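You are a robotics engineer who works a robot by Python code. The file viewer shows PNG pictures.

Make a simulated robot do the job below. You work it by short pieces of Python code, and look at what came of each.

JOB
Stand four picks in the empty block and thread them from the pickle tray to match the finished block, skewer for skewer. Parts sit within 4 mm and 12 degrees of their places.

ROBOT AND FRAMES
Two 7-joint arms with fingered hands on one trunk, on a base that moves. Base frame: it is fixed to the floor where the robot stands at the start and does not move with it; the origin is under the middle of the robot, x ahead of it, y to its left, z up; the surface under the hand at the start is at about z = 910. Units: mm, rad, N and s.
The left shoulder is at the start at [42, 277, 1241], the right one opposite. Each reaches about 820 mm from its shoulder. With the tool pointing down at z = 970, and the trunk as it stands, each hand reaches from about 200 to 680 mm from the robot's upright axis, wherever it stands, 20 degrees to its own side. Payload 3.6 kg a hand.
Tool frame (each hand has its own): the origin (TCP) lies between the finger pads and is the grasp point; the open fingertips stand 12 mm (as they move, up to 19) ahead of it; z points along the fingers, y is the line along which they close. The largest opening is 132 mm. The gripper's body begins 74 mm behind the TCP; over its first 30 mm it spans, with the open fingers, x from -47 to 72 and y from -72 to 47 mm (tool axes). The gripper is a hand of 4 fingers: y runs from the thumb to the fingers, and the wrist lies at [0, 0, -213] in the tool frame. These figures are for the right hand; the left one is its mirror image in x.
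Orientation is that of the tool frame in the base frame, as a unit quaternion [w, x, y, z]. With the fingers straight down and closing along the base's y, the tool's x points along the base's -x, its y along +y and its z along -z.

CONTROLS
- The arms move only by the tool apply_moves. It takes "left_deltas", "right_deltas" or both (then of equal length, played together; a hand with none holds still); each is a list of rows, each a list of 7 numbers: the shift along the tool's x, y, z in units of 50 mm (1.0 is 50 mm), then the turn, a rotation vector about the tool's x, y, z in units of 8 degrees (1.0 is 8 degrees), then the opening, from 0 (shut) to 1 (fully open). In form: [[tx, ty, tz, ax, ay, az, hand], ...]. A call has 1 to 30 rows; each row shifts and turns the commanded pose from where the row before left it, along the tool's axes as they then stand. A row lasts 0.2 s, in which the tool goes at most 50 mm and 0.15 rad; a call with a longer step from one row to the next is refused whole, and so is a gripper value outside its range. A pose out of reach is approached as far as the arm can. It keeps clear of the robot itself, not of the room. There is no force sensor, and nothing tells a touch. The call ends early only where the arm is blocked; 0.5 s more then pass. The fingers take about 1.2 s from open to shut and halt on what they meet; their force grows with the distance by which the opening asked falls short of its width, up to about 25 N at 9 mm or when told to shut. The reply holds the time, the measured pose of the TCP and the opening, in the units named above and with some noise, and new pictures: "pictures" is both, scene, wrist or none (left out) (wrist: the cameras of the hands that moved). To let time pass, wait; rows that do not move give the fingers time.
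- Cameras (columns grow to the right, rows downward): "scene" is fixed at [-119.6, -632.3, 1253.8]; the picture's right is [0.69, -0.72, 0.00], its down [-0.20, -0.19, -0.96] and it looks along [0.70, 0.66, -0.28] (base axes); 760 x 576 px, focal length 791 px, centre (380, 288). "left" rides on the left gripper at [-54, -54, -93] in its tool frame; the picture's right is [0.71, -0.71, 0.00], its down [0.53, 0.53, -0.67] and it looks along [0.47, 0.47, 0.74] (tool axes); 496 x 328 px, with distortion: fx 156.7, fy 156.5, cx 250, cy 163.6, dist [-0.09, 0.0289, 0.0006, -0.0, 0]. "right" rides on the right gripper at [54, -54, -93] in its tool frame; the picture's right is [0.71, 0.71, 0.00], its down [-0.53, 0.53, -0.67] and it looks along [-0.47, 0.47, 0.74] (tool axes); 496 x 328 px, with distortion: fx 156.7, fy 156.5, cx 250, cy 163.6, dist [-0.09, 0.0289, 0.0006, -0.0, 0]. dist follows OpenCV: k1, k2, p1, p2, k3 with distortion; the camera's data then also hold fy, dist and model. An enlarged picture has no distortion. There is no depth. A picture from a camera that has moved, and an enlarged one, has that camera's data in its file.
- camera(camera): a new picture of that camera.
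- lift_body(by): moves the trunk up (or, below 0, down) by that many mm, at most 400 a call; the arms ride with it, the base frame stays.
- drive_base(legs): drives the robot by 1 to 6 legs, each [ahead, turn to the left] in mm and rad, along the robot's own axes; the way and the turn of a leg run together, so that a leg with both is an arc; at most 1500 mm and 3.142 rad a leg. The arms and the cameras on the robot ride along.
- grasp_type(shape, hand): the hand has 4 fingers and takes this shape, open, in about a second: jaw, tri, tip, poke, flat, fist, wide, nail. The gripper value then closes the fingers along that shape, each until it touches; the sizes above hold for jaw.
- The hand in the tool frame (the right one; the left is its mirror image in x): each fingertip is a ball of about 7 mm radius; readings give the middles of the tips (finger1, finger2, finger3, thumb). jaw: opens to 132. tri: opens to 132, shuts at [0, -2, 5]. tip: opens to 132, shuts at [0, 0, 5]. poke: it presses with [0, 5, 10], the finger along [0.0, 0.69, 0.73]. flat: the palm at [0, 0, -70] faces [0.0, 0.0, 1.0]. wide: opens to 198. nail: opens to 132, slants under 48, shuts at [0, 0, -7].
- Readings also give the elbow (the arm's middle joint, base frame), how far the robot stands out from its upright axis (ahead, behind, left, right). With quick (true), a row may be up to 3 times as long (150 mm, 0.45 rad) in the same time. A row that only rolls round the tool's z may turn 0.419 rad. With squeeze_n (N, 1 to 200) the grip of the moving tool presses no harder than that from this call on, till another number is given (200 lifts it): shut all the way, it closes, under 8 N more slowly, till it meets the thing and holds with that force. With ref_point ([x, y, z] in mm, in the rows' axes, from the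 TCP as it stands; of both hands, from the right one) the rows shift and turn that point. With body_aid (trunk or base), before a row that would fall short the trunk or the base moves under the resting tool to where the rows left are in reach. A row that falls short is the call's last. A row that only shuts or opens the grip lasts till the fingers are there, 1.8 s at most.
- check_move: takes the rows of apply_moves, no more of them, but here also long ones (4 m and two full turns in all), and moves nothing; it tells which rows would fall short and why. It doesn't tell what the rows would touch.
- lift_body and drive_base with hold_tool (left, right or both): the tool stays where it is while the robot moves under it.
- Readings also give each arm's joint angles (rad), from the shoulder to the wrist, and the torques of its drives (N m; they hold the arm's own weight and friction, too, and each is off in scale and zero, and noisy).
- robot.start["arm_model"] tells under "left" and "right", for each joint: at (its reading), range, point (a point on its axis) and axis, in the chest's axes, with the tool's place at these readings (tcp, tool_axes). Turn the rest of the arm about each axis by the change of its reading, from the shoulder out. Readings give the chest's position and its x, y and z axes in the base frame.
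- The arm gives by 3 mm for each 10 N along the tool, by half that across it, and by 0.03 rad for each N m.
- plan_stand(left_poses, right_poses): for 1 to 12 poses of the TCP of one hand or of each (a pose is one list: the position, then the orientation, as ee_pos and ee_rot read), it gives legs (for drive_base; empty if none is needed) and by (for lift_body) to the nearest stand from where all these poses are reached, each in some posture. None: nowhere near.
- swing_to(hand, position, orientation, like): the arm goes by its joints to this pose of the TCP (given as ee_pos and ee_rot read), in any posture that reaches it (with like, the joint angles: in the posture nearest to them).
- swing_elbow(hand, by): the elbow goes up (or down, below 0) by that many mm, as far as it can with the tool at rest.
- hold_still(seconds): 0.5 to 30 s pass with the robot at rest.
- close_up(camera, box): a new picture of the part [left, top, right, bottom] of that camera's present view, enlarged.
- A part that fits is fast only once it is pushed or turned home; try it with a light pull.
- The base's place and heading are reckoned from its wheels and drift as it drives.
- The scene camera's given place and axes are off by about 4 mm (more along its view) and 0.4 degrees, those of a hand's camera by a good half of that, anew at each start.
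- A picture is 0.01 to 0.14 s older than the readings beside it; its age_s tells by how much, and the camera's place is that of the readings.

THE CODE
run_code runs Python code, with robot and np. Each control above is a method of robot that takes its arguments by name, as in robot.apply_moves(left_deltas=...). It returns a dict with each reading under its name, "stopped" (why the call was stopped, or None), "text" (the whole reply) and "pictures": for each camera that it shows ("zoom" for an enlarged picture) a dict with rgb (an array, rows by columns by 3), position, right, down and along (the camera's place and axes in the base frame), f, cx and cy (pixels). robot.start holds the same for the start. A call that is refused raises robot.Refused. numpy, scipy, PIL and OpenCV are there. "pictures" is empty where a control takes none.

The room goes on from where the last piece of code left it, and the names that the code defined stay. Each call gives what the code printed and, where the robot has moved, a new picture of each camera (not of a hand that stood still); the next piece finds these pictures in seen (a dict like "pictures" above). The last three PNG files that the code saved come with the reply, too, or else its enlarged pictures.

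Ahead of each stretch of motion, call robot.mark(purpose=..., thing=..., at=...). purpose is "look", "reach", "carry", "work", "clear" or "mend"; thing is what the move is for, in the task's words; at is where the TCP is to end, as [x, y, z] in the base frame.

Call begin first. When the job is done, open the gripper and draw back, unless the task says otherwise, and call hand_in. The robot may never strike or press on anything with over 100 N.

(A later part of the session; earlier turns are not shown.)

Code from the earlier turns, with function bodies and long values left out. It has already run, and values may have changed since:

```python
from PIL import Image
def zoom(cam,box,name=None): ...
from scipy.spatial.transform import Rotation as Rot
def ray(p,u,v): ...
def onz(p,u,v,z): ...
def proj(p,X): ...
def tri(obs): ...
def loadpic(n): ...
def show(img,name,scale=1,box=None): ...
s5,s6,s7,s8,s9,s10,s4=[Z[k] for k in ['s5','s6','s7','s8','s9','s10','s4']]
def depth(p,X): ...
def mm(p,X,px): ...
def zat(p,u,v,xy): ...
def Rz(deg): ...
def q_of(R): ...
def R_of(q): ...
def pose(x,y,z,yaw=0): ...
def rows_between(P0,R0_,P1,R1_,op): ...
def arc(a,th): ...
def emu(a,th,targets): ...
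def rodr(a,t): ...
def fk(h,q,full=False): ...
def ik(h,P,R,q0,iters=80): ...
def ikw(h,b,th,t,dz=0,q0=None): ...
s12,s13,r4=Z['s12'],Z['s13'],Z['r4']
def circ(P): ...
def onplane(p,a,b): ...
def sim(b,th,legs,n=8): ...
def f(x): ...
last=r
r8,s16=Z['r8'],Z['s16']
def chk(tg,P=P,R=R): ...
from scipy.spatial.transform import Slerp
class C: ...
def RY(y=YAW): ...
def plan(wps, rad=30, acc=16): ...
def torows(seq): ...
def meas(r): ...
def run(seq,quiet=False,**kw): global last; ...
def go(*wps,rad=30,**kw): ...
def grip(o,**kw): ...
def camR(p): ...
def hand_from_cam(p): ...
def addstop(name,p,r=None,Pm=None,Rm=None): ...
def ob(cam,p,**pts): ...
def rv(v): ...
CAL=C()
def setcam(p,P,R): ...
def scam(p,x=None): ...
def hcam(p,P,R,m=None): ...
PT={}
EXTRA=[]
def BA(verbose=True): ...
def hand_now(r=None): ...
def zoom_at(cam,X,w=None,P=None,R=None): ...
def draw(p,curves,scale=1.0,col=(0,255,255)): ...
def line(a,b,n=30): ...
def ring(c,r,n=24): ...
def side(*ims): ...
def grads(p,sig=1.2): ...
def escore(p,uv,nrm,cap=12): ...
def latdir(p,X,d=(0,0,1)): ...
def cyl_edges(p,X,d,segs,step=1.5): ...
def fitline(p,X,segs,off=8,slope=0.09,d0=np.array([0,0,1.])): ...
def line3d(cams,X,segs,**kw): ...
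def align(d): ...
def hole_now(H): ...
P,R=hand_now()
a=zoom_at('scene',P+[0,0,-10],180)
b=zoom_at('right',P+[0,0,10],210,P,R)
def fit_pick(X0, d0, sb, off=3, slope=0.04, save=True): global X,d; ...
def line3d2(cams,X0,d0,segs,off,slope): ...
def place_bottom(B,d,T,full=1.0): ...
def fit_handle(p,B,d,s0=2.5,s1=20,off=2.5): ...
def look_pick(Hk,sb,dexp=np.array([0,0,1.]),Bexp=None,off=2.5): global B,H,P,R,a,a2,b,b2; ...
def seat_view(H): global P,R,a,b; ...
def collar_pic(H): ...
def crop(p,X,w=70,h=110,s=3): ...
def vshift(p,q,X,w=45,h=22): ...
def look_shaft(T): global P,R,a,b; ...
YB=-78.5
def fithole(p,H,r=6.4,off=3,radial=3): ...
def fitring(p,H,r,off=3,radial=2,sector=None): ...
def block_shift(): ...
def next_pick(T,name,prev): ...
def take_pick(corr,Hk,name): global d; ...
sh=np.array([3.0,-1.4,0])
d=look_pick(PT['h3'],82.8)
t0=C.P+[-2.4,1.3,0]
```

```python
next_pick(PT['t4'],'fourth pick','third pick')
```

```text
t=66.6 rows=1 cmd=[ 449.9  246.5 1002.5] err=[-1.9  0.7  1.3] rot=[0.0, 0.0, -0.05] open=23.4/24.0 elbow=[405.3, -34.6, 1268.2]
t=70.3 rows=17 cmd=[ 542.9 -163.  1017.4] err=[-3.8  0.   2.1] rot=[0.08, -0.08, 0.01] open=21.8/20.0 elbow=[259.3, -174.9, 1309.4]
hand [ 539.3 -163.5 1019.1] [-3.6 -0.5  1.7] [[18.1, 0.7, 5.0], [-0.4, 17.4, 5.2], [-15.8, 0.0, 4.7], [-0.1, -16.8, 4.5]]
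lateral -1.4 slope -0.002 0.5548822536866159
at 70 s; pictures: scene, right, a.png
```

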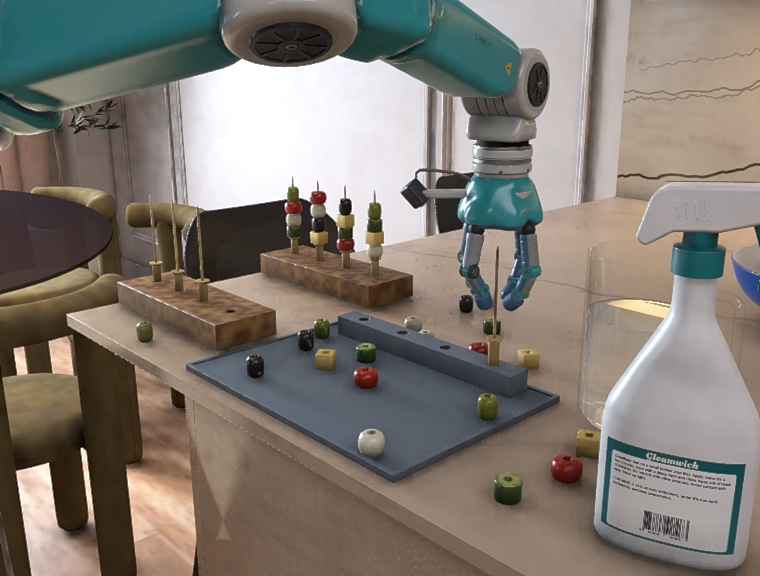

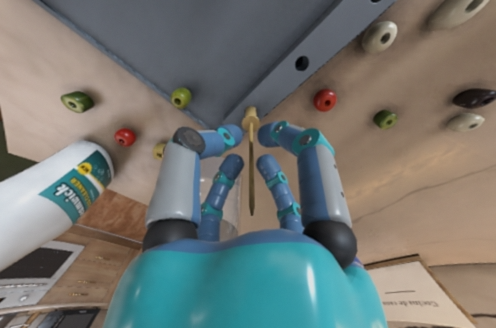

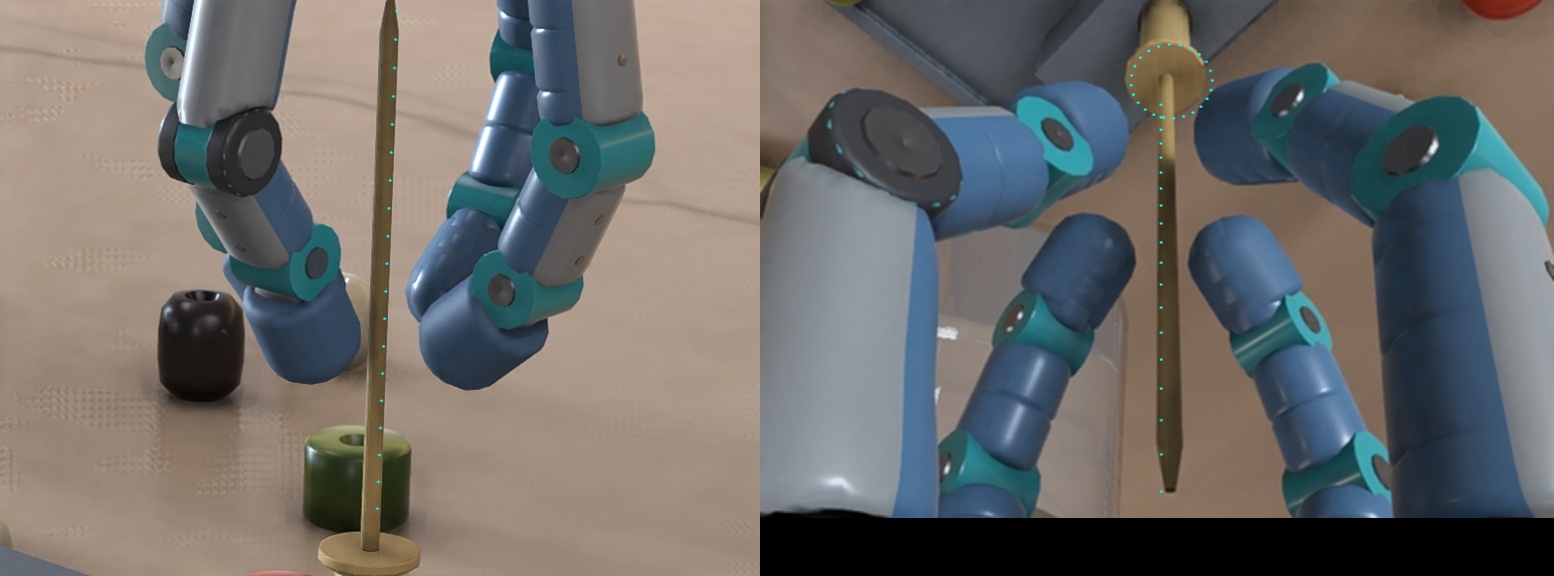

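```python
addstop('D',seen['right'],last)
rD1=zoom('right',[300,10,420,135]);rD2=zoom('right',[50,75,200,175]);rD3=zoom('right',[0,130,130,290])
```

```text
at 70 s; pictures: 234_zoom.png, 235_zoom.png, 236_zoom.png
```

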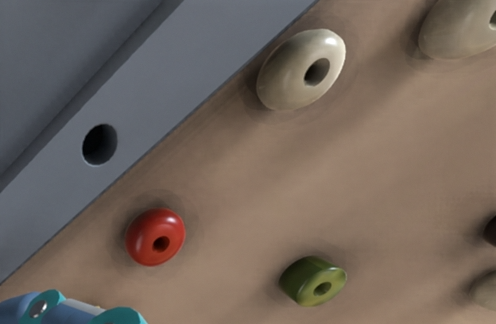

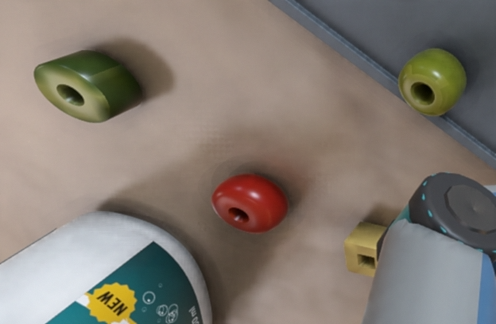

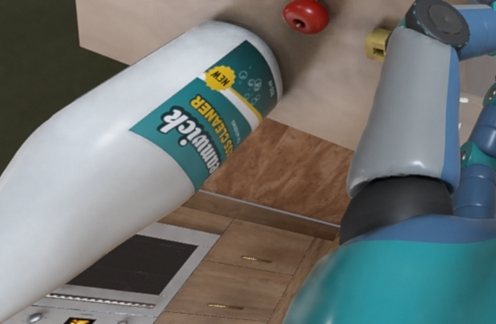

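```python
take_pick((0.35,1.2),PT['h4'],'fourth pick, to the nearest hole')
```

```text
t=72.3 rows=3 cmd=[ 543.2 -161.8 1001.4] err=[-4.1 -0.7  3.1] rot=[0.08, -0.08, 0.01] open=0.2/0.0 elbow=[263.2, -172.1, 1306.8]
[[7.1, -0.5, 5.0], [0.1, 6.2, 5.6], [-5.8, -0.2, 5.8], [0.0, -6.0, 4.9]] 0.2
t=75.8 rows=14 cmd=[ 445.4  180.1 1031.5] err=[-2.4  0.4  1.9] rot=[-0.07, -0.09, 0.11] open=0.2/0.0 elbow=[364.1, -96.6, 1293.3]
hand [ 444.4  180.5 1034.2] [-1.   0.4  2.7] [[7.1, -0.5, 5.0], [0.1, 6.2, 5.6], [-6.0, 0.2, 5.8], [0.0, -6.0, 4.9]]
tilt [1.53, -0.25] in tool [-0.6, 1.5] [0.53, 0.49] handle [[0.37, 11.35, 0.44], [0.1, 11.7, 0.56]] ring [0.48, -0.33, 0.28]
bottom [441.4 182.2 951.9] hole [444.3 181.6 946.9] hole-bottom [2.84, -0.6, -4.98]
at 76 s; pictures: scene, right, a.png
```

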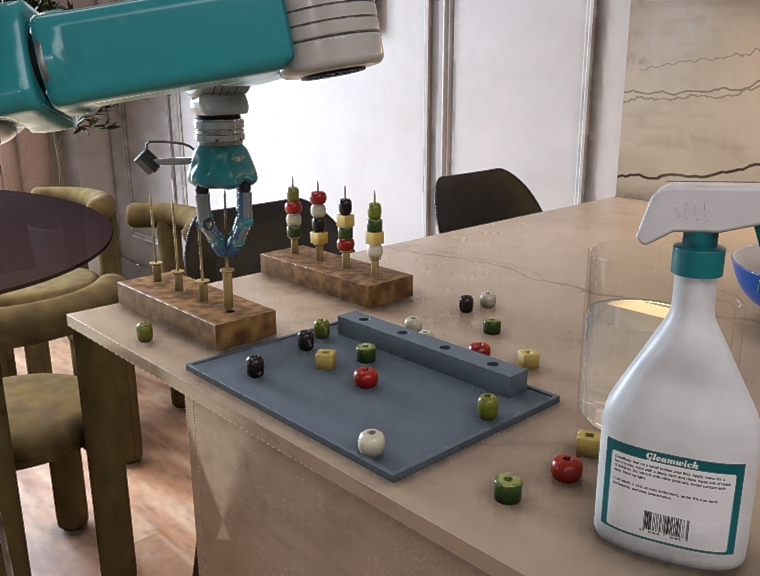

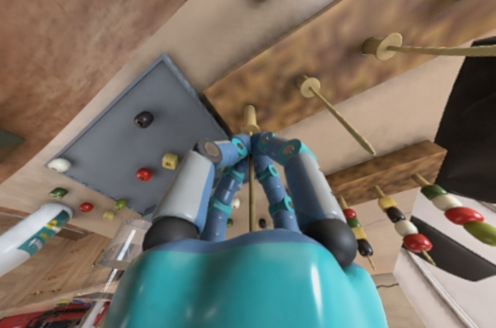

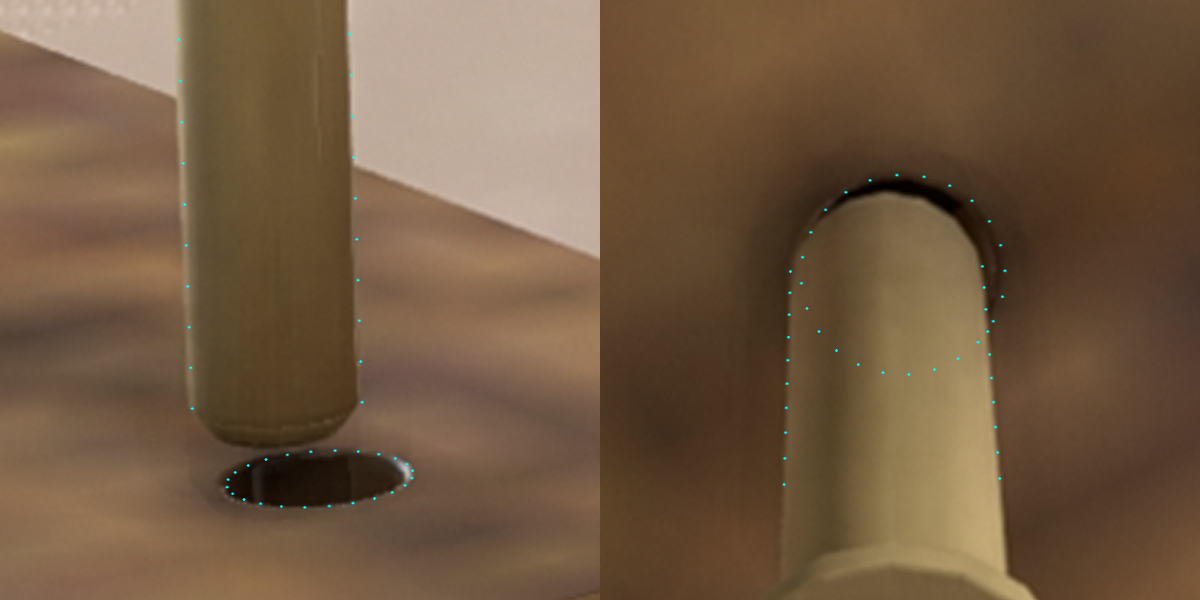

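```python
sh=np.array([2.5,-0.8,0]);t0=C.P+sh
r=run([(C.P+sh*0.6+[0,0,-0.7],C.R,0),(t0+[0,0,-2],C.R,0),(t0+[0,0,-3],C.R,0),(t0+[0,0,-5],C.R,0),(t0+[0,0,-7.5],C.R,0)])
d=look_pick(PT['h4'],82.8)
```

```text
t=77.3 rows=5 cmd=[ 447.9  179.3 1024. ] err=[-1.9  1.2  1.9] rot=[-0.09, 0.07, 0.11] open=0.2/0.0 elbow=[366.7, -93.9, 1284.1]
hand [ 447.4  180.5 1026.2] [-0.5  1.2  2.2] [[7.1, -0.5, 5.0], [0.1, 6.2, 5.6], [-6.0, 0.2, 5.8], [0.0, -6.0, 4.9]]
tilt [2.35, -0.25] in tool [-0.8, 2.2] [0.5, 0.52] handle [[0.37, 11.35, 0.47], [0.05, 11.8, 0.6]] ring [1.36, 0.03, 0.24]
bottom [443.9 181.8 943.4] hole [444.8 182.4 946.9] hole-bottom [0.86, 0.56, 3.47]
at 77 s; pictures: scene, right, a.png
```

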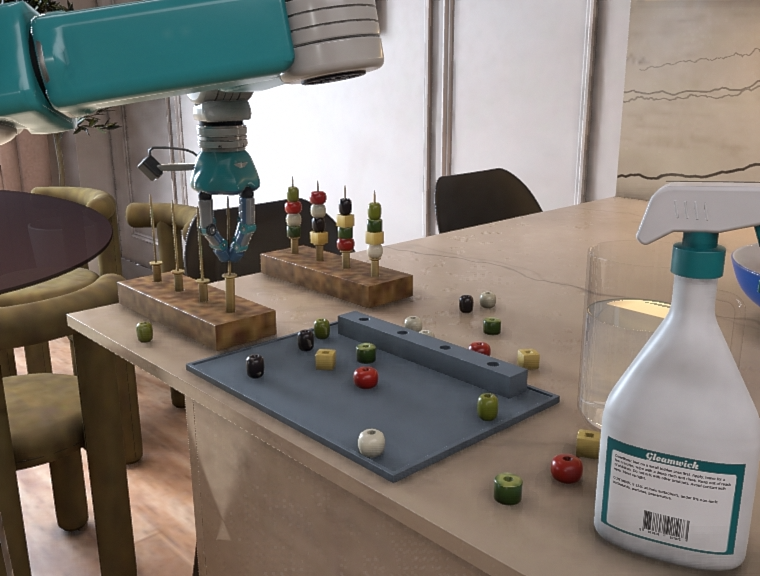

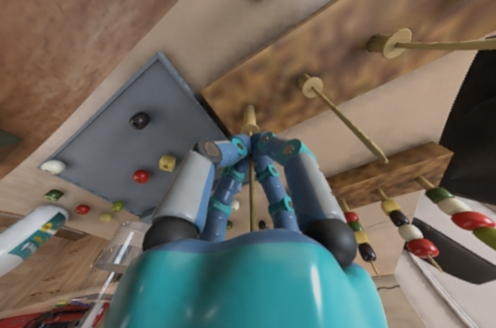

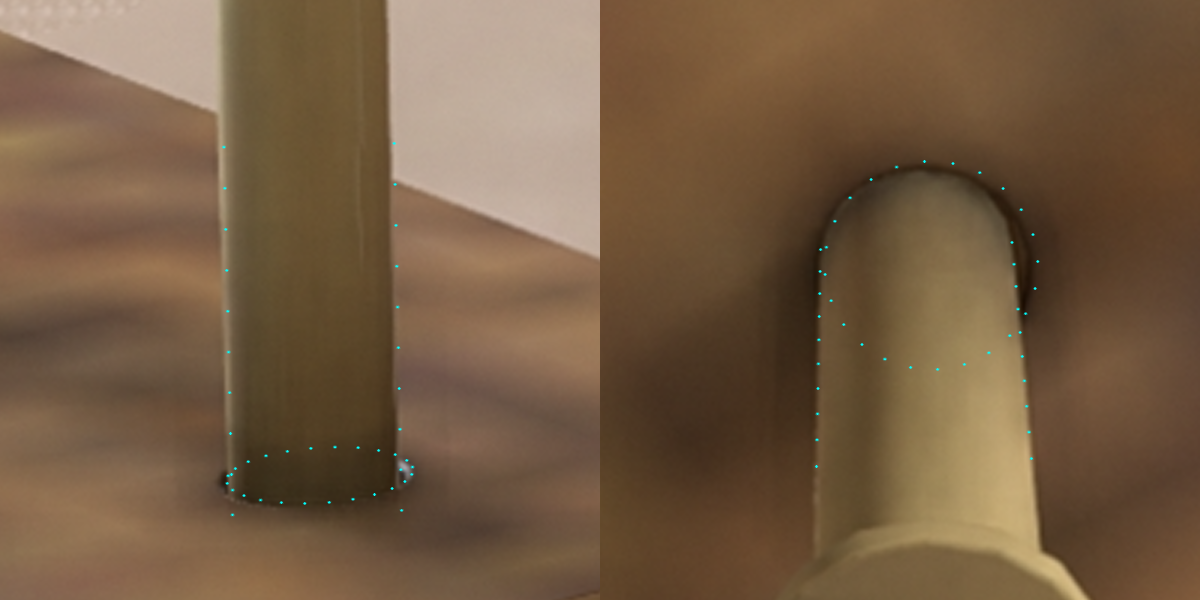

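```python
t0=C.P+[-2.7,0.6,0]
r=go((t0+[0,0,-8],None,0,8),(t0+[0,0,-18],None,0,8),(t0+[0,0,-21.7],None,0,3),rad=2)
seat_view(PT['h4'])
s20=zoom('scene',[395,283,550,400]);Image.fromarray(s20['rgb']).save('b.png')
```

```text
t=78.6 rows=4 cmd=[ 445.2  179.9 1002.3] err=[-1.7  1.   3.6] rot=[-0.07, -0.09, 0.11] open=0.2/0.0 elbow=[368.9, -92.7, 1279.7]
hand [ 444.6  180.5 1006. ] [-0.6  0.6  3.7] [[7.1, -0.5, 5.0], [-0.2, 6.4, 5.9], [-5.7, -0.5, 5.6], [0.0, -6.0, 4.9]]
at 79 s; pictures: scene, right, a.png, b.png
```

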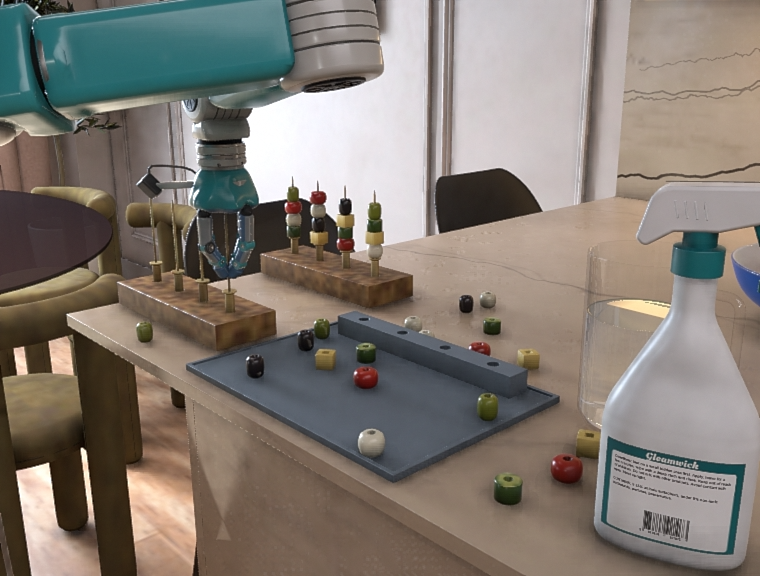

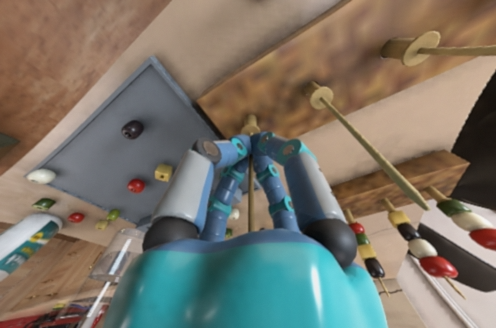

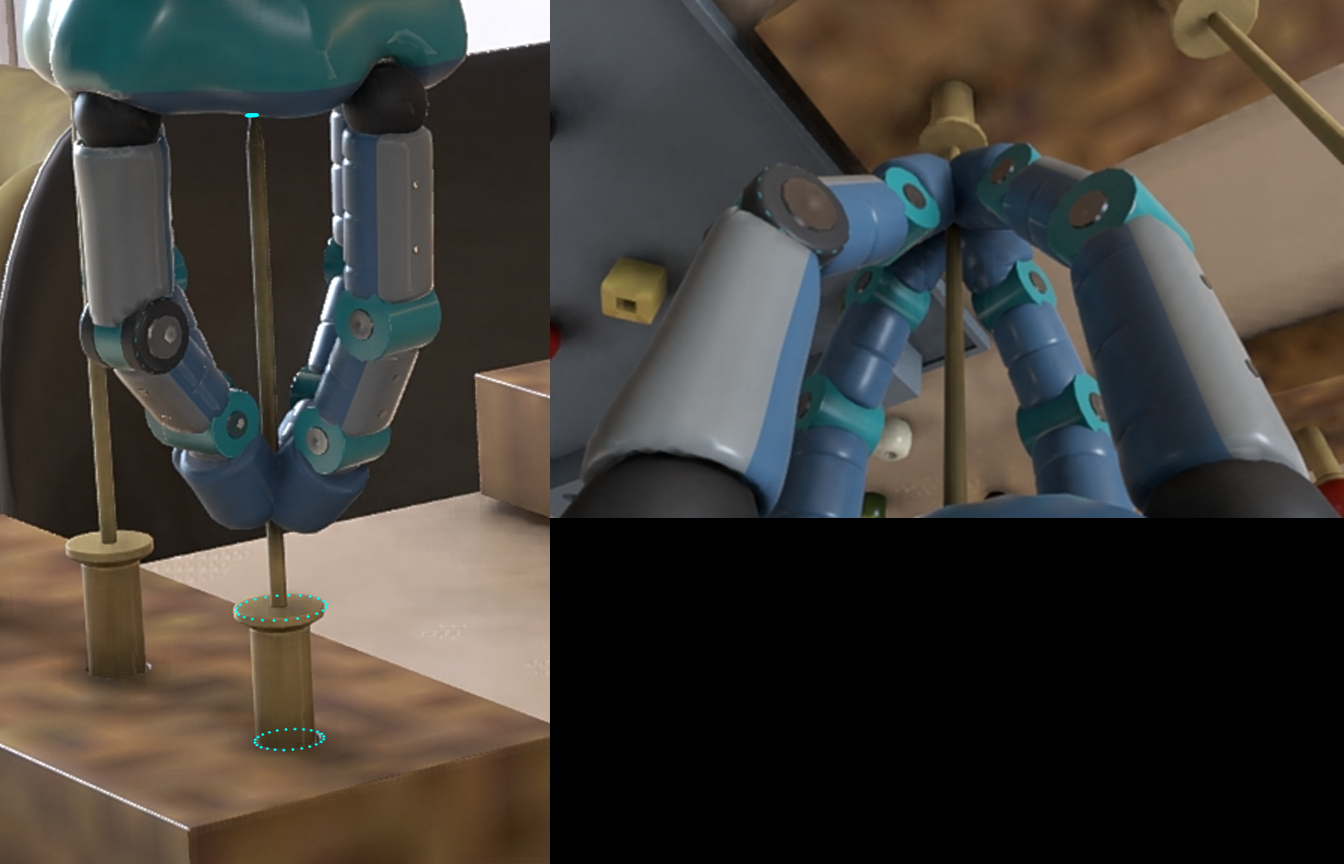

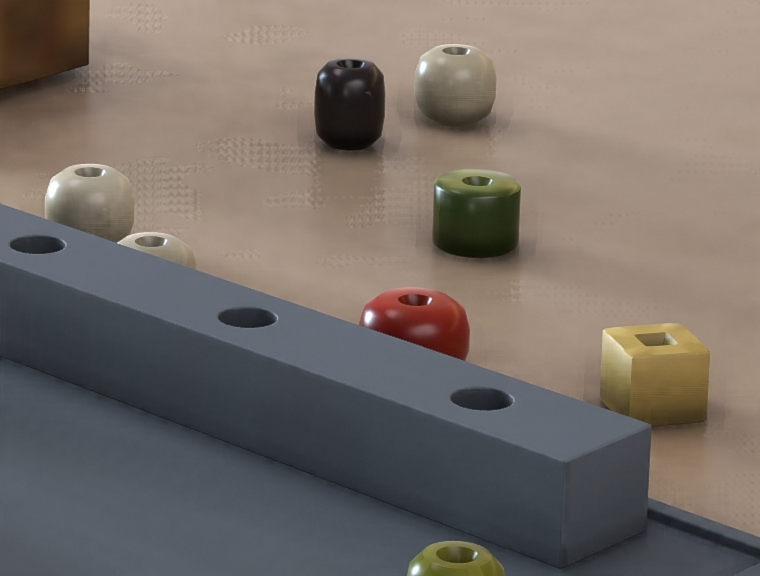

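```python
ob('D',rD1,onC=(317,72),tomB=(161,244),ghB=(322,289),rh3=(100,144))
ob('D',rD2,ghC=(70,95),tomC=(238,215),olvB=(423,93),chC=(367,262))
ob('S',s20,ghB=(477,181),rh3=(248,317))
EXTRA.append(lambda X,hp:(X['ghB'][2]-X['ghC'][2])/0.3);EXTRA.append(lambda X,hp:(X['chC'][2]-X['ghC'][2])/0.5)
BA()
PT['onB']=onz(scam(s20),90,172,PT['onC'][2]);PT['chB']=onz(scam(s20),655,339,PT['chC'][2]);PT['blkA']=onz(scam(s6),118,267,PT['blkB'][2]);PT['h4']=onz(scam(s16),510.5,239,PT['h3'][2])
for n in ('onB','chB','blkA','h4'): print(n,PT[n])
def yawsq(p,pts,z):
    Q=np.array([onz(p,*u,z)[:2] for u in pts]);e=np.diff(Q,axis=0);an=np.degrees(np.arctan2(e[:,1],e[:,0]))
    return np.round((an+45)%90-45,1),np.linalg.norm(e,axis=1)
print('chA',yawsq(scam(s19),[(53,475),(36,510),(141,515),(157,479),(53,475)],PT['chA'][2]),yawsq(hcam(r10,*CAL.hp['B']),[(130,128),(136,175),(176,178),(171,130),(130,128)],PT['chA'][2]))
print('chB',yawsq(scam(s20),[(603,329),(633,356),(709,352),(680,323),(603,329)],PT['chB'][2]))
print('chC',yawsq(scam(s13),[(93,34),(82,67),(168,75)],PT['chC'][2]),yawsq(r4,[(402,66),(404,94),(433,104),(430,74),(402,66)],928))
print('bottle back',[onz(hcam(rD2,*CAL.hp['D']),*u,914)[:2] for u in [(100,212),(140,220),(180,245),(205,285),(212,320)]])
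print('rack far top edge',[onz(hcam(rD1,*CAL.hp['D']),*u,940.6)[:2] for u in [(318,0),(160,148),(0,285)]])
```

```text
scene [1.7 3.7 4.8 0.  0.3 0.4] mount [-0.3  0.6  0.1 -0.1  0.   0.1] rms 0.27853426335600434 ax [-0.1 -0.1] ex [ 0.2 -0.1  0.1 -0.   0.1 -0.1  0.1 -0. ]
stops {'A': array([-0.1,  0.1, -0. ,  0. ,  0. , -0. ]), 'B': array([-0. , -0.1, -0.3,  0. , -0. , -0.1]), 'D': array([ 0.1, -0. ,  0.2, -0. ,  0. ,  0. ])}
h1 [455.6 379.7 946.1]
h2 [452.2 314.  946. ]
h3 [447.8 247.9 946.1]
olvC [360.5 253.3 934.1]
tc [341.6 435.4 910.1]
blkB [473.7  70.5 938.6]
olvA [514.8  87.3 939. ]
chA [451.8  10.  932.9]
ghA [497.4  -9.9 933.1]
tomA [444.9 -62.5 933.6]
rk2 [569.2  81.8 939.7]
c1 [552.1  48.  969.9]
t1 [ 552.3   48.1 1070.3]
onC [587.6 -24.6 931.1]
onA [ 340.1 -174.   936. ]
ghC [ 368.3 -302.7  928.1]
tomC [ 429.1 -320.8  929.1]
olvB [ 470.  -206.5  939. ]
ft4 [ 694.   167.3 1074.2]
fb2 [735.3 128.  946. ]
tomB [603.7 -95.8 929.1]
rk1 [538.7  82.8 940.1]
fb1 [647.4 133.9 946.1]
t2 [ 548.1  -21.8 1070.2]
chC [ 483.1 -310.8  928. ]
ghB [690.1 -50.8 928.1]
rh3 [543.7 -92.  940. ]
onB [618.5  23.5 931.1]
chB [ 623.5 -151.7  928. ]
blkA [379.4  47.7 938.6]
h4 [443.9 181.5 946.1]
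chA (array([38.4, 35.9, 38. , 37.2]), array([18.8, 20.3, 19.3, 20.4])) (array([32.2, 37.7, 34.1, 39.2]), array([20.6, 21. , 21. , 20.3]))
chB (array([-33.3, -38.6, -36.6, -34.7]), array([18.4, 18.5, 19.6, 19.5]))
chC (array([22.5, 31.6]), array([19.1, 20.3])) (array([26.4, 28.1, 31. , 31.7]), array([18.7, 22.9, 20. , 21.4]))
bottle back [array([ 373.1, -380.7]), array([ 388.3, -373.5]), array([ 405.8, -378.7]), array([ 420.9, -402.5]), array([ 429.5, -432.3])]
rack far top edge [array([563.2, -23. ]), array([562. , -77.2]), array([ 555.2, -159.3])]
at 79 s; pictures: none, as the robot has not moved
```

```python
KIND={'olv':(20.5,24),'blk':(20.5,24),'ch':(20,18),'gh':(23,18),'tom':(27,19),'on':(23,21)}
def kind(n): return KIND[n[:-1]]
TIPZ=1074.2;COLZ=973.9
def tiltR(deg,toward):
    # top of the hand leans toward the given azimuth
    t=np.radians(toward);return Rot.from_rotvec(np.radians(deg)*np.array([-np.sin(t),np.cos(t),0])).as_matrix()
OFFP=np.array([-2.0,0.8,2.0])
def reach_piece(name,label,yaw,prev,rel,op=None,tilt=(0,0),off=(0,0),up=1.5,stop=0,via=None,appr=None):
    global G
    w,h=kind(name);op=op or w+12
    if prev:
        robot.mark(purpose='clear',thing=prev,at=[round(C.P[0]),round(C.P[1]),1100])
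        if C.op!=rel: grip(rel)
    Rg=tiltR(*tilt)@RY(yaw)
    cen=PT[name]-[0,0,h/2]+[off[0],off[1],up]
    G=cen-5*Rg[:,2]-OFFP
    robot.mark(purpose='reach',thing=label,at=G.round().tolist())
    ap=-Rg[:,2] if appr is None else np.array(appr,float)
    wps=[]
    if prev:
        top=np.array([C.P[0],C.P[1],1104]);wps.append((top,None,rel,38))
    else: top=C.P
    above=G+ap*70
    if via is None:
        # stay high until clear of the row of picks
        dy=max(top[1]-120,0);f=min(0.85,max(0.3,dy/max(top[1]-above[1],1)))
        mid=top+(above-top)*f;mid[2]=1101
        wps.append((mid,Slerp([0,1],Rot.from_matrix(np.array([C.R,Rg])))(min(f,0.7)).as_matrix(),op,48))
    else:
        for v in via: wps.append(v)
    wps+=[(above,Rg,op,48),(G+ap*max(stop,12),None,op,30)]
    if stop==0: wps.append((G,None,op,10))
    rad=[12]*bool(prev)+[40]*(len(wps)-bool(prev)-2-(stop==0))+[30]+[1]*(stop==0)
    return go(*wps,rad=rad)
def look_piece(name,hw=110):
    global a,b,P,R
    w,h=kind(name);P,R=hand_now();print('hand',P,P-C.P,last['right_fingertips'])
    X=PT[name];a=zoom_at('scene',X+[0,0,5]);b=zoom_at('right',X+[0,0,-5],hw,P,R)
    ax=[line(P+R@[0,0,-30],P+R@[0,0,25],12),ring(X,3.7,12)]
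    show(side(draw(a,ax),draw(b,ax,1.6)),'a.png')
reach_piece('tomA','tomato for the third skewer',YB,'fourth pick',24)
look_piece('tomA')
```

```text
t=79.8 rows=1 cmd=[ 445.2  179.9 1002.3] err=[-2.   1.2  2.1] rot=[-0.09, 0.07, 0.11] open=23.2/24.0 elbow=[368.9, -92.7, 1279.7]
t=83.0 rows=14 cmd=[446.9 -63.3 928.6] err=[-3.3  1.1  2.2] rot=[0.0, 0.0, 0.27] open=38.1/39.0 elbow=[239.3, -185.6, 1309.7]
hand [445.  -62.3 930.6] [-1.8  0.9  2. ] [[26.1, 0.4, 4.5], [-0.4, 26.2, 6.1], [-26.3, -0.3, 5.4], [0.3, -25.8, 4.5]]
at 83 s; pictures: scene, right, a.png
```

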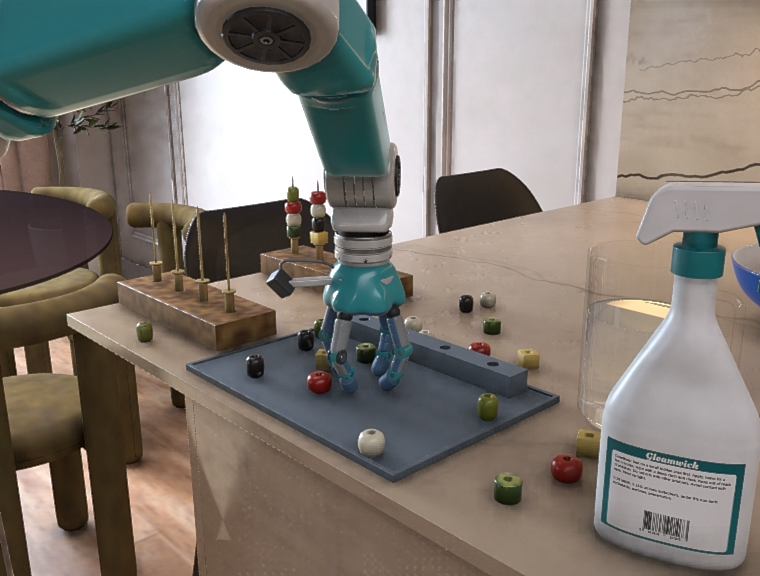

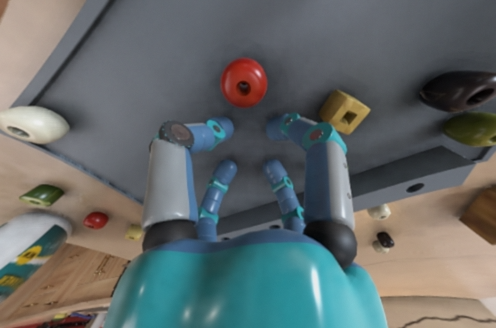

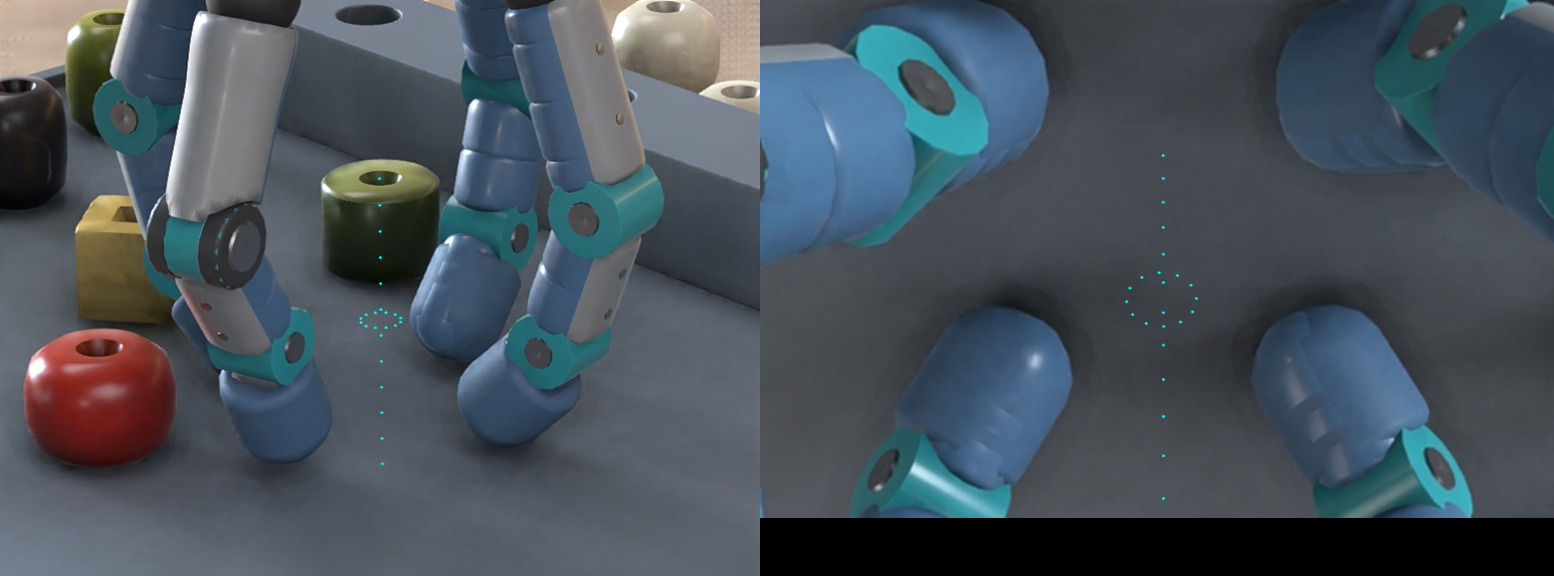

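```python
def survey(box=(235,270,625,566)):
    p=scam(zoom('scene',list(box)))
    return p
p=zoom_at('right',[405,-30,930],120,P,R);q=zoom_at('scene',[420,0,930],180)
marks=[ring(PT[n],3.7,12) for n in PT if n[:-1] in KIND]
show(side(draw(q,marks),draw(p,marks,1.6)),'a.png')
print(tri([(a,99,348),(hcam(seen['right'],P,R),243.5,88)]),onz(a,99,348,933.6))
```

```text
(array([400.6, -37. , 934.4]), [0.42499285144652266, 0.42499285144648286]) [401.3 -35.6 933.6]
at 83 s; pictures: a.png
```

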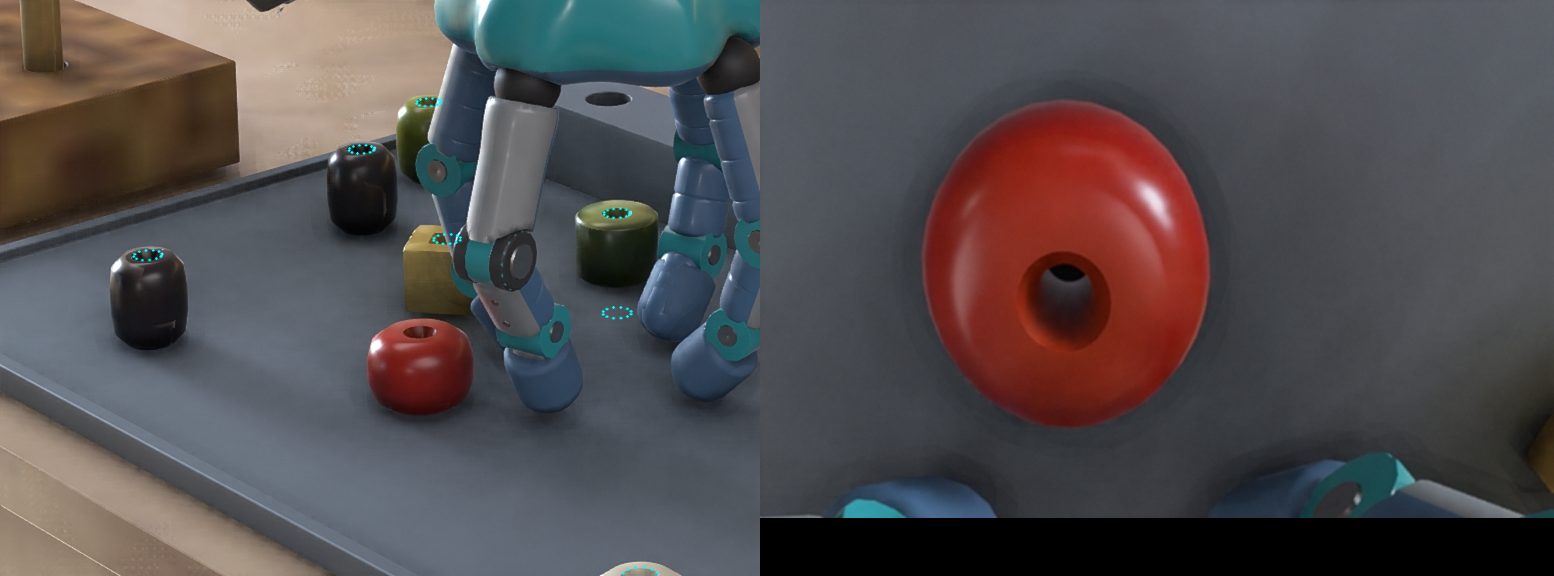

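```python
sv=(C.P,C.R,C.op)
C.P,C.R,C.op=np.array([445.2,179.9,1002.3]),RY(YB),24
_go=go
def go(*wps,rad=30,**kw):
    for p_,r_,o in plan(wps,rad): print(p_,round(o,1))
reach_piece('tomA','tomato for the third skewer',YB,'fourth pick',24)
go=_go;C.P,C.R,C.op=sv
```

```text
[ 445.2  179.9 1011.2] 24.0
[ 445.2  179.9 1034.3] 24.0
[ 445.2  179.9 1068.9] 24.0
[ 445.2  174.4 1102.5] 24.9
[ 445.5  131.8 1101.6] 33.9
[ 445.8   88.6 1089.2] 39.0
[ 446.1   49.7 1066.5] 39.0
[ 446.4   11.  1043.3] 39.0
[ 446.6  -27.5 1020.1] 39.0
[446.8 -55.8 997.5] 39.0
[446.9 -63.3 970.7] 39.0
[446.9 -63.3 947.3] 39.0
[446.9 -63.3 936. ] 39.0
[446.9 -63.3 928.6] 39.0
at 83 s; pictures: none, as the robot has not moved
```

```python
import inspect
def plan(wps,rad=30,acc=14,alat=14):
    Ps=[C.P];Rs=[C.R];Os=[C.op];Vs=[]
    for w in wps:
        Ps.append(np.array(w[0],float));Rs.append(Rs[-1] if w[1] is None else w[1]);Os.append(Os[-1] if w[2] is None else w[2]);Vs.append(w[3])
    n=len(wps);L=[np.linalg.norm(Ps[i+1]-Ps[i]) for i in range(n)]
    N=120;us=np.linspace(0,n,n*N+1)
    def lin(u):
        i=min(int(u),n-1);return Ps[i]+(u-i)*(Ps[i+1]-Ps[i])
    pts=np.array([lin(u) for u in us]);v=np.array([Vs[min(int(u),n-1)] for u in us],float)
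    for i in range(1,n):
        rr=rad[i-1] if isinstance(rad,(list,tuple)) else rad
        rr=min(rr,L[i-1]*0.49,L[i]*0.49)
        if rr<0.5: continue
        a,b=rr/L[i-1],rr/L[i];A,B=lin(i-a),lin(i+b)
        for k,u in enumerate(us):
            if i-a<u<i+b:
                t=0.5*(u-i+a)/a if u<i else 0.5+0.5*(u-i)/b
                pts[k]=(1-t)**2*A+2*t*(1-t)*Ps[i]+t*t*B
                d1=2*(1-t)*(Ps[i]-A)+2*t*(B-Ps[i]);d2=2*(A-2*Ps[i]+B)
                kap=np.linalg.norm(np.cross(d1,d2))/max(np.linalg.norm(d1)**3,1e-9)
                v[k]=min(v[k],max(6,np.sqrt(alat/max(kap,1e-6))))
    sl=Slerp(np.arange(n+1),Rot.from_matrix(np.array(Rs)));rots=sl(us);ops=np.interp(us,np.arange(n+1),Os)
    ds=np.linalg.norm(np.diff(pts,axis=0),axis=1);da=(rots[:-1].inv()*rots[1:]).magnitude()
    de=np.maximum(np.maximum(ds,da*340),1e-4);v[0]=v[-1]=2.0
    for k in range(1,len(v)): v[k]=min(v[k],np.sqrt(v[k-1]**2+2*acc*de[k-1]))
    for k in range(len(v)-2,-1,-1): v[k]=min(v[k],np.sqrt(v[k+1]**2+2*acc*de[k]))
    t=np.r_[0,np.cumsum(2*de/(v[:-1]+v[1:]))];m=max(1,int(np.ceil(t[-1]-0.05)))
    uu=np.interp(np.arange(1,m+1)/m*t[-1],t,us)
    return [(np.array([np.interp(u,us,pts[:,j]) for j in range(3)]),sl(min(u,n)).as_matrix(),float(np.interp(u,us,ops))) for u in uu]
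PT['tomA']=np.array([401,-36.4,933.6])
G=PT['tomA']+[0,0,-9.5+6.2]-OFFP
robot.mark(purpose='mend',thing='tomato that was knocked aside: reach for it anew',at=G.round().tolist())
r=go((C.P+[0,0,34],None,39,16),(G+[0,0,36],None,45,18),(G+[0,0,24],None,45,10),rad=[10,6])
look_piece('tomA')
```

```text
t=85.0 rows=8 cmd=[403.  -37.2 952.3] err=[-2.5  0.3  2.2] rot=[-0.09, 0.07, 0.11] open=43.1/45.0 elbow=[212.0, -189.8, 1330.2]
hand [402.  -36.8 954.4] [-1.   0.4  2.1] [[29.4, 0.7, 5.1], [-0.3, 28.4, 5.7], [-28.4, 0.2, 5.9], [-0.7, -30.0, 5.2]]
at 85 s; pictures: scene, right, a.png
```

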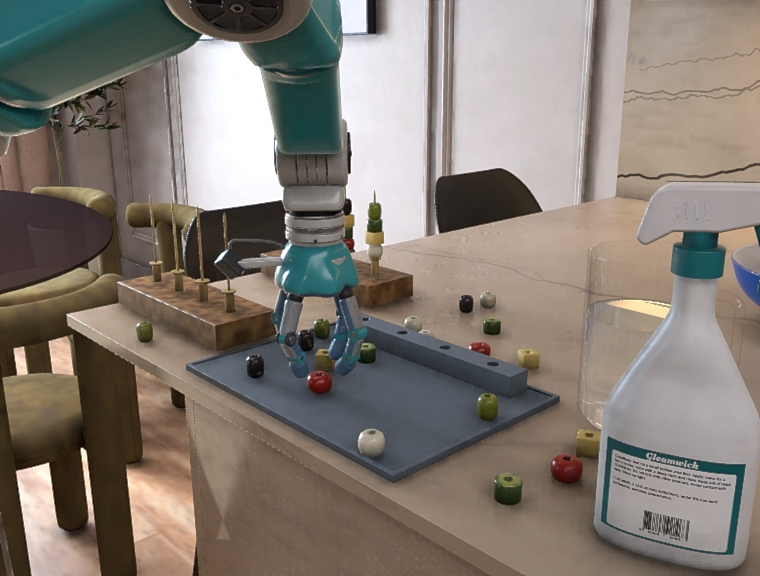

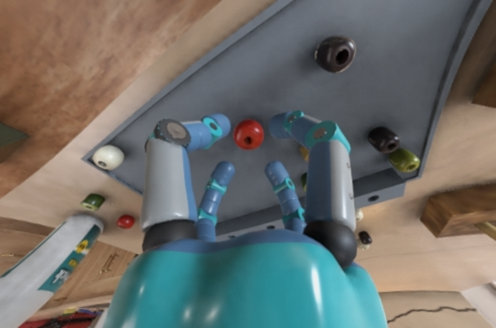

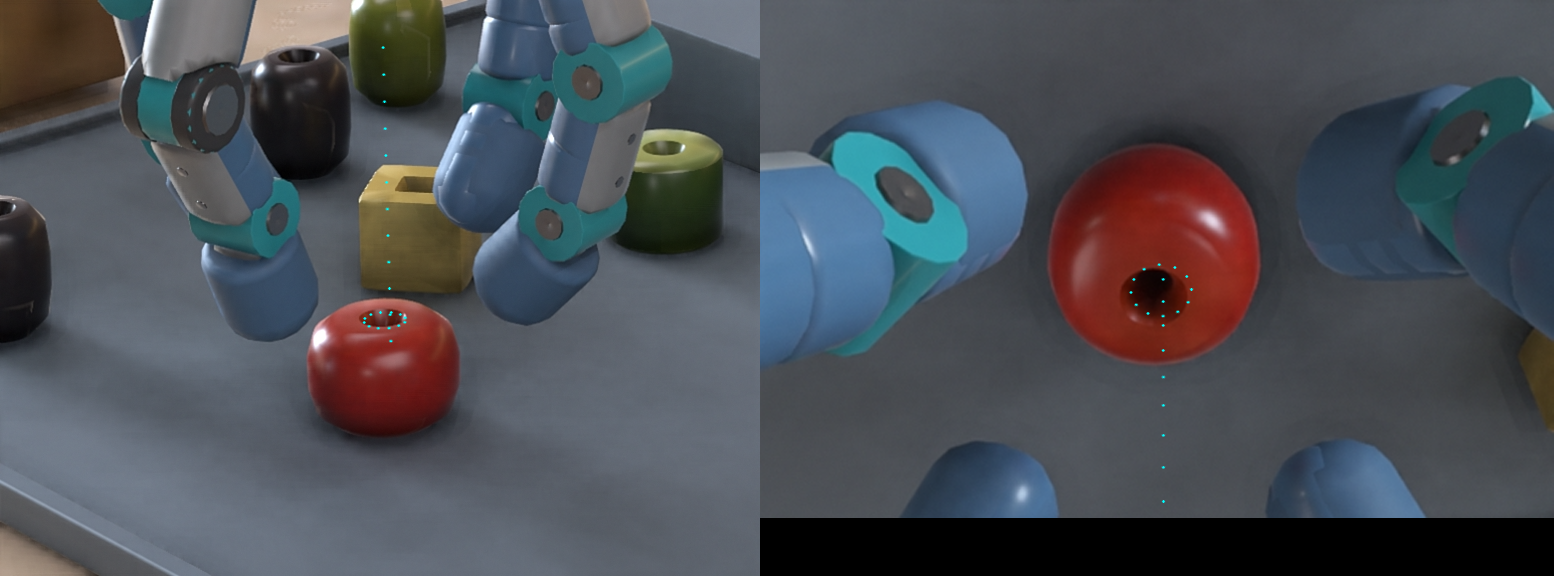

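```python
def close_on(corr=(0,0),sq=8):
    global G
    G=G+[corr[0],corr[1],0]
    r=run(plan([(G,None,None,10)])+[(G,C.R,0)],squeeze_n=sq)
    print(r['right_fingertips'],r['right_opening']);return r
robot.mark(purpose='reach',thing='tomato for the third skewer',at=G.round().tolist())
close_on((-1.2,-0.3))
look_piece('tomA')
```

```text
t=87.6 rows=4 cmd=[401.8 -37.5 928.3] err=[-2.6 -0.4  2.3] rot=[0.0, 0.0, 0.11] open=21.7/0.0 elbow=[224.3, -188.4, 1319.6]
[[17.3, -0.1, 5.4], [-0.4, 14.3, 4.6], [-15.9, 0.0, 5.7], [-0.2, -18.6, 5.3]] 21.7
hand [400.5 -36.8 930.7] [-1.3  0.7  2.4] [[17.3, -0.1, 5.4], [-0.4, 14.3, 4.6], [-15.9, 0.0, 5.7], [-0.2, -18.6, 5.3]]
at 88 s; pictures: scene, right, a.png
```

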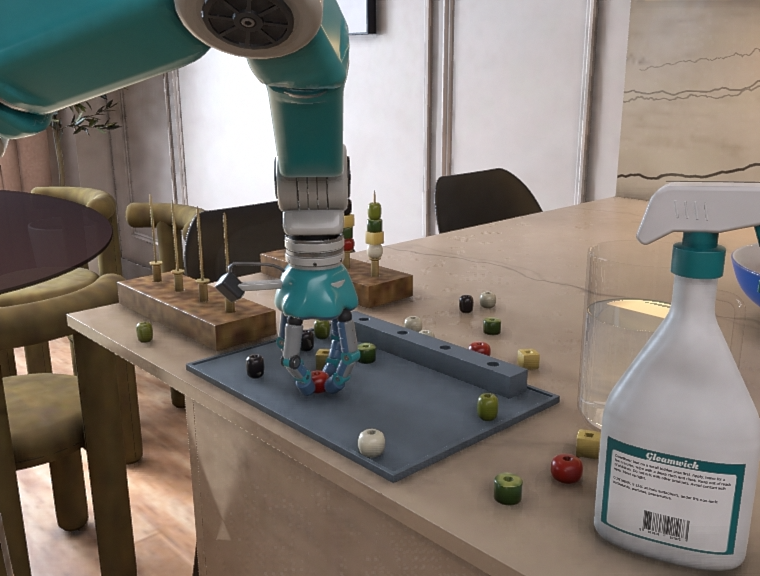

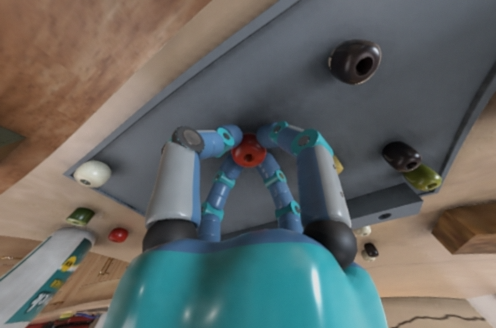

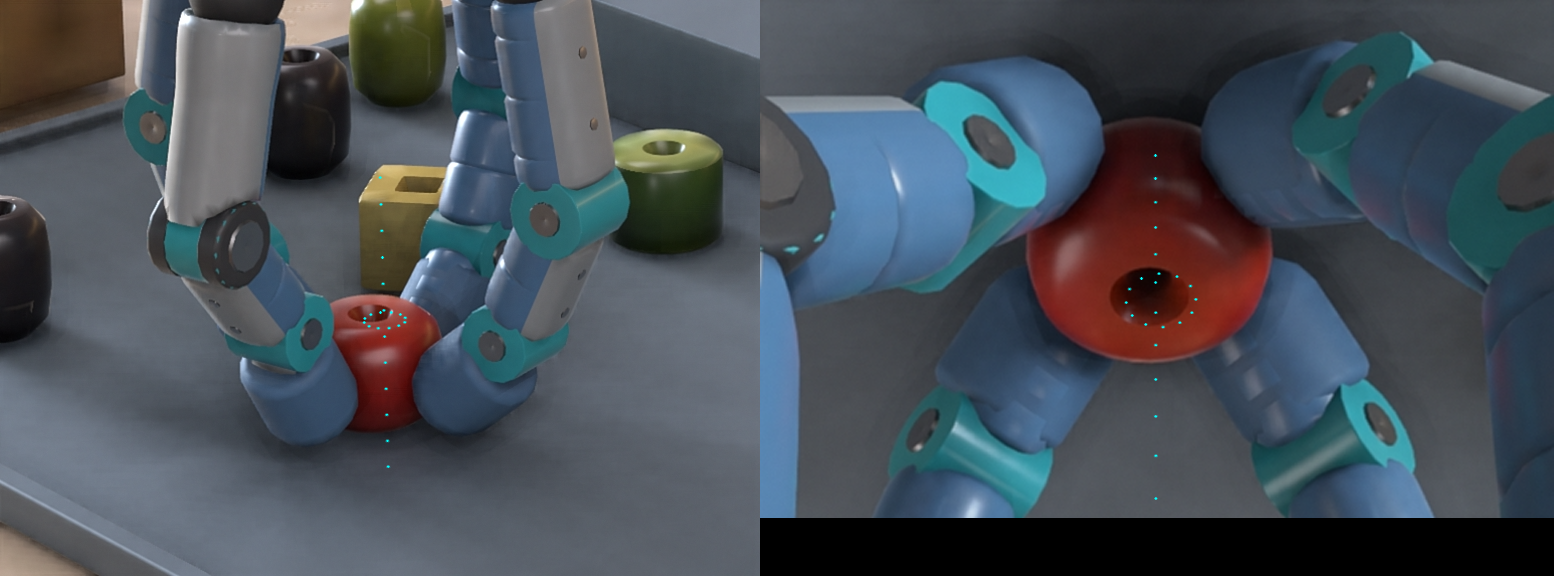

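```python
SK={i:PT[f'h{i}'][:2].copy() for i in (1,2,3,4)}
OFFB=np.array([-1.5,0.6,2.0])
def carry(name,k,label,Rb=None,lift=None,via=None,dxy=(0,0),up=1.0,gap=4.5):
    w,h=kind(name);Rb=RY(YB) if Rb is None else Rb
    hov=np.array([SK[k][0]+dxy[0],SK[k][1]+dxy[1],TIPZ+gap+h/2+5+up])-OFFB
    robot.mark(purpose='carry',thing=label,at=[round(hov[0]),round(hov[1]),1010])
    p0=C.P+(np.array([0,0,45.]) if lift is None else np.array(lift,float))
    wps=[(p0,None,0,22)]+(via or []);q=wps[-1][0]
    hi=hov+[0,0,10];dist=np.linalg.norm((hi-q)[:2]);f=np.clip((105-q[1])/(hi[1]-q[1]),0.45,0.85)
    mid=q+(hi-q)*f;mid[2]=hi[2]
    R0_=next((w_[1] for w_ in wps[::-1] if w_[1] is not None),C.R)
    wps+=[(mid,Slerp([0,1],Rot.from_matrix(np.array([R0_,Rb])))(f).as_matrix(),0,46),(hi,Rb,0,42),(hov,None,0,8)]
    return go(*wps,rad=[20]+[30]*len(via or [])+[40,5])
def look_thread(name,k):
    global a,b,P,R,TIP,TOP
    w,h=kind(name);P,R=hand_now();print('hand',P,P-C.P,last['right_fingertips'])
    T=np.array([*SK[k],TIPZ]);a=zoom_at('scene',T+[0,0,0]);b=zoom_at('right',P+[0,0,-18],100,P,R)
    f=[fitline(a,T,[(-45,-8,1.5)],off=3,slope=0.04),fitline(b,T,[(-70,-14,1.5)],off=3.5,slope=0.04)]
    A=np.array([v[0][:2] for v in f]);TIP=T+np.r_[np.linalg.solve(A,[v[1] for v in f]),0];dd=np.r_[np.linalg.solve(A,[v[2] for v in f]),1]
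    print('tip',TIP,'lean',np.round(np.degrees(dd[:2]),1).tolist(),[round(v[3],2) for v in f],'tip-hand',TIP-P)
    E=lambda p:cyl_edges(p,TIP,dd,[(-70,-5,1.5)],5)[0]
    ax=[line(TIP,TIP+[0,0,36],13)]
    u,v=proj(a,T+[0,0,12]);u,v=int(u*3),int(v*3)
    show(side(draw(a,ax+[E(a)],3)[v-330:v+330,u-330:u+330],draw(b,ax+[E(b)],2)),'a.png')
    print('px/mm scene',round(3*a['f']/depth(a,T),1),'hand',round(2*b['f']/depth(b,T+[0,0,20]),1),'n_s',A[0].round(2).tolist(),'n_h',A[1].round(2).tolist())
    C.A=A
carry('tomA',3,'tomato, onto the third pick',dxy=(2,0.4),up=0.3)
look_thread('tomA',3)
```

```text
t=90.8 rows=14 cmd=[ 451.3  247.7 1091.5] err=[-3.1  0.   3.3] rot=[-0.09, 0.07, 0.11] open=21.7/0.0 elbow=[402.8, -37.9, 1295.3]
hand [ 449.9  247.6 1095.1] [-1.5 -0.   3.6] [[17.3, -0.1, 5.4], [-0.4, 14.3, 4.6], [-15.9, 0.0, 5.7], [-0.2, -18.6, 5.3]]
tip [ 447.2  246.8 1074.2] lean [-0.6, -0.6] [np.float64(0.55), np.float64(0.48)] tip-hand [ -2.7  -0.8 -20.9]
px/mm scene 13.9 hand 12.7 n_s [0.84, -0.54] n_h [0.56, 0.83]
at 91 s; pictures: scene, right, a.png
```

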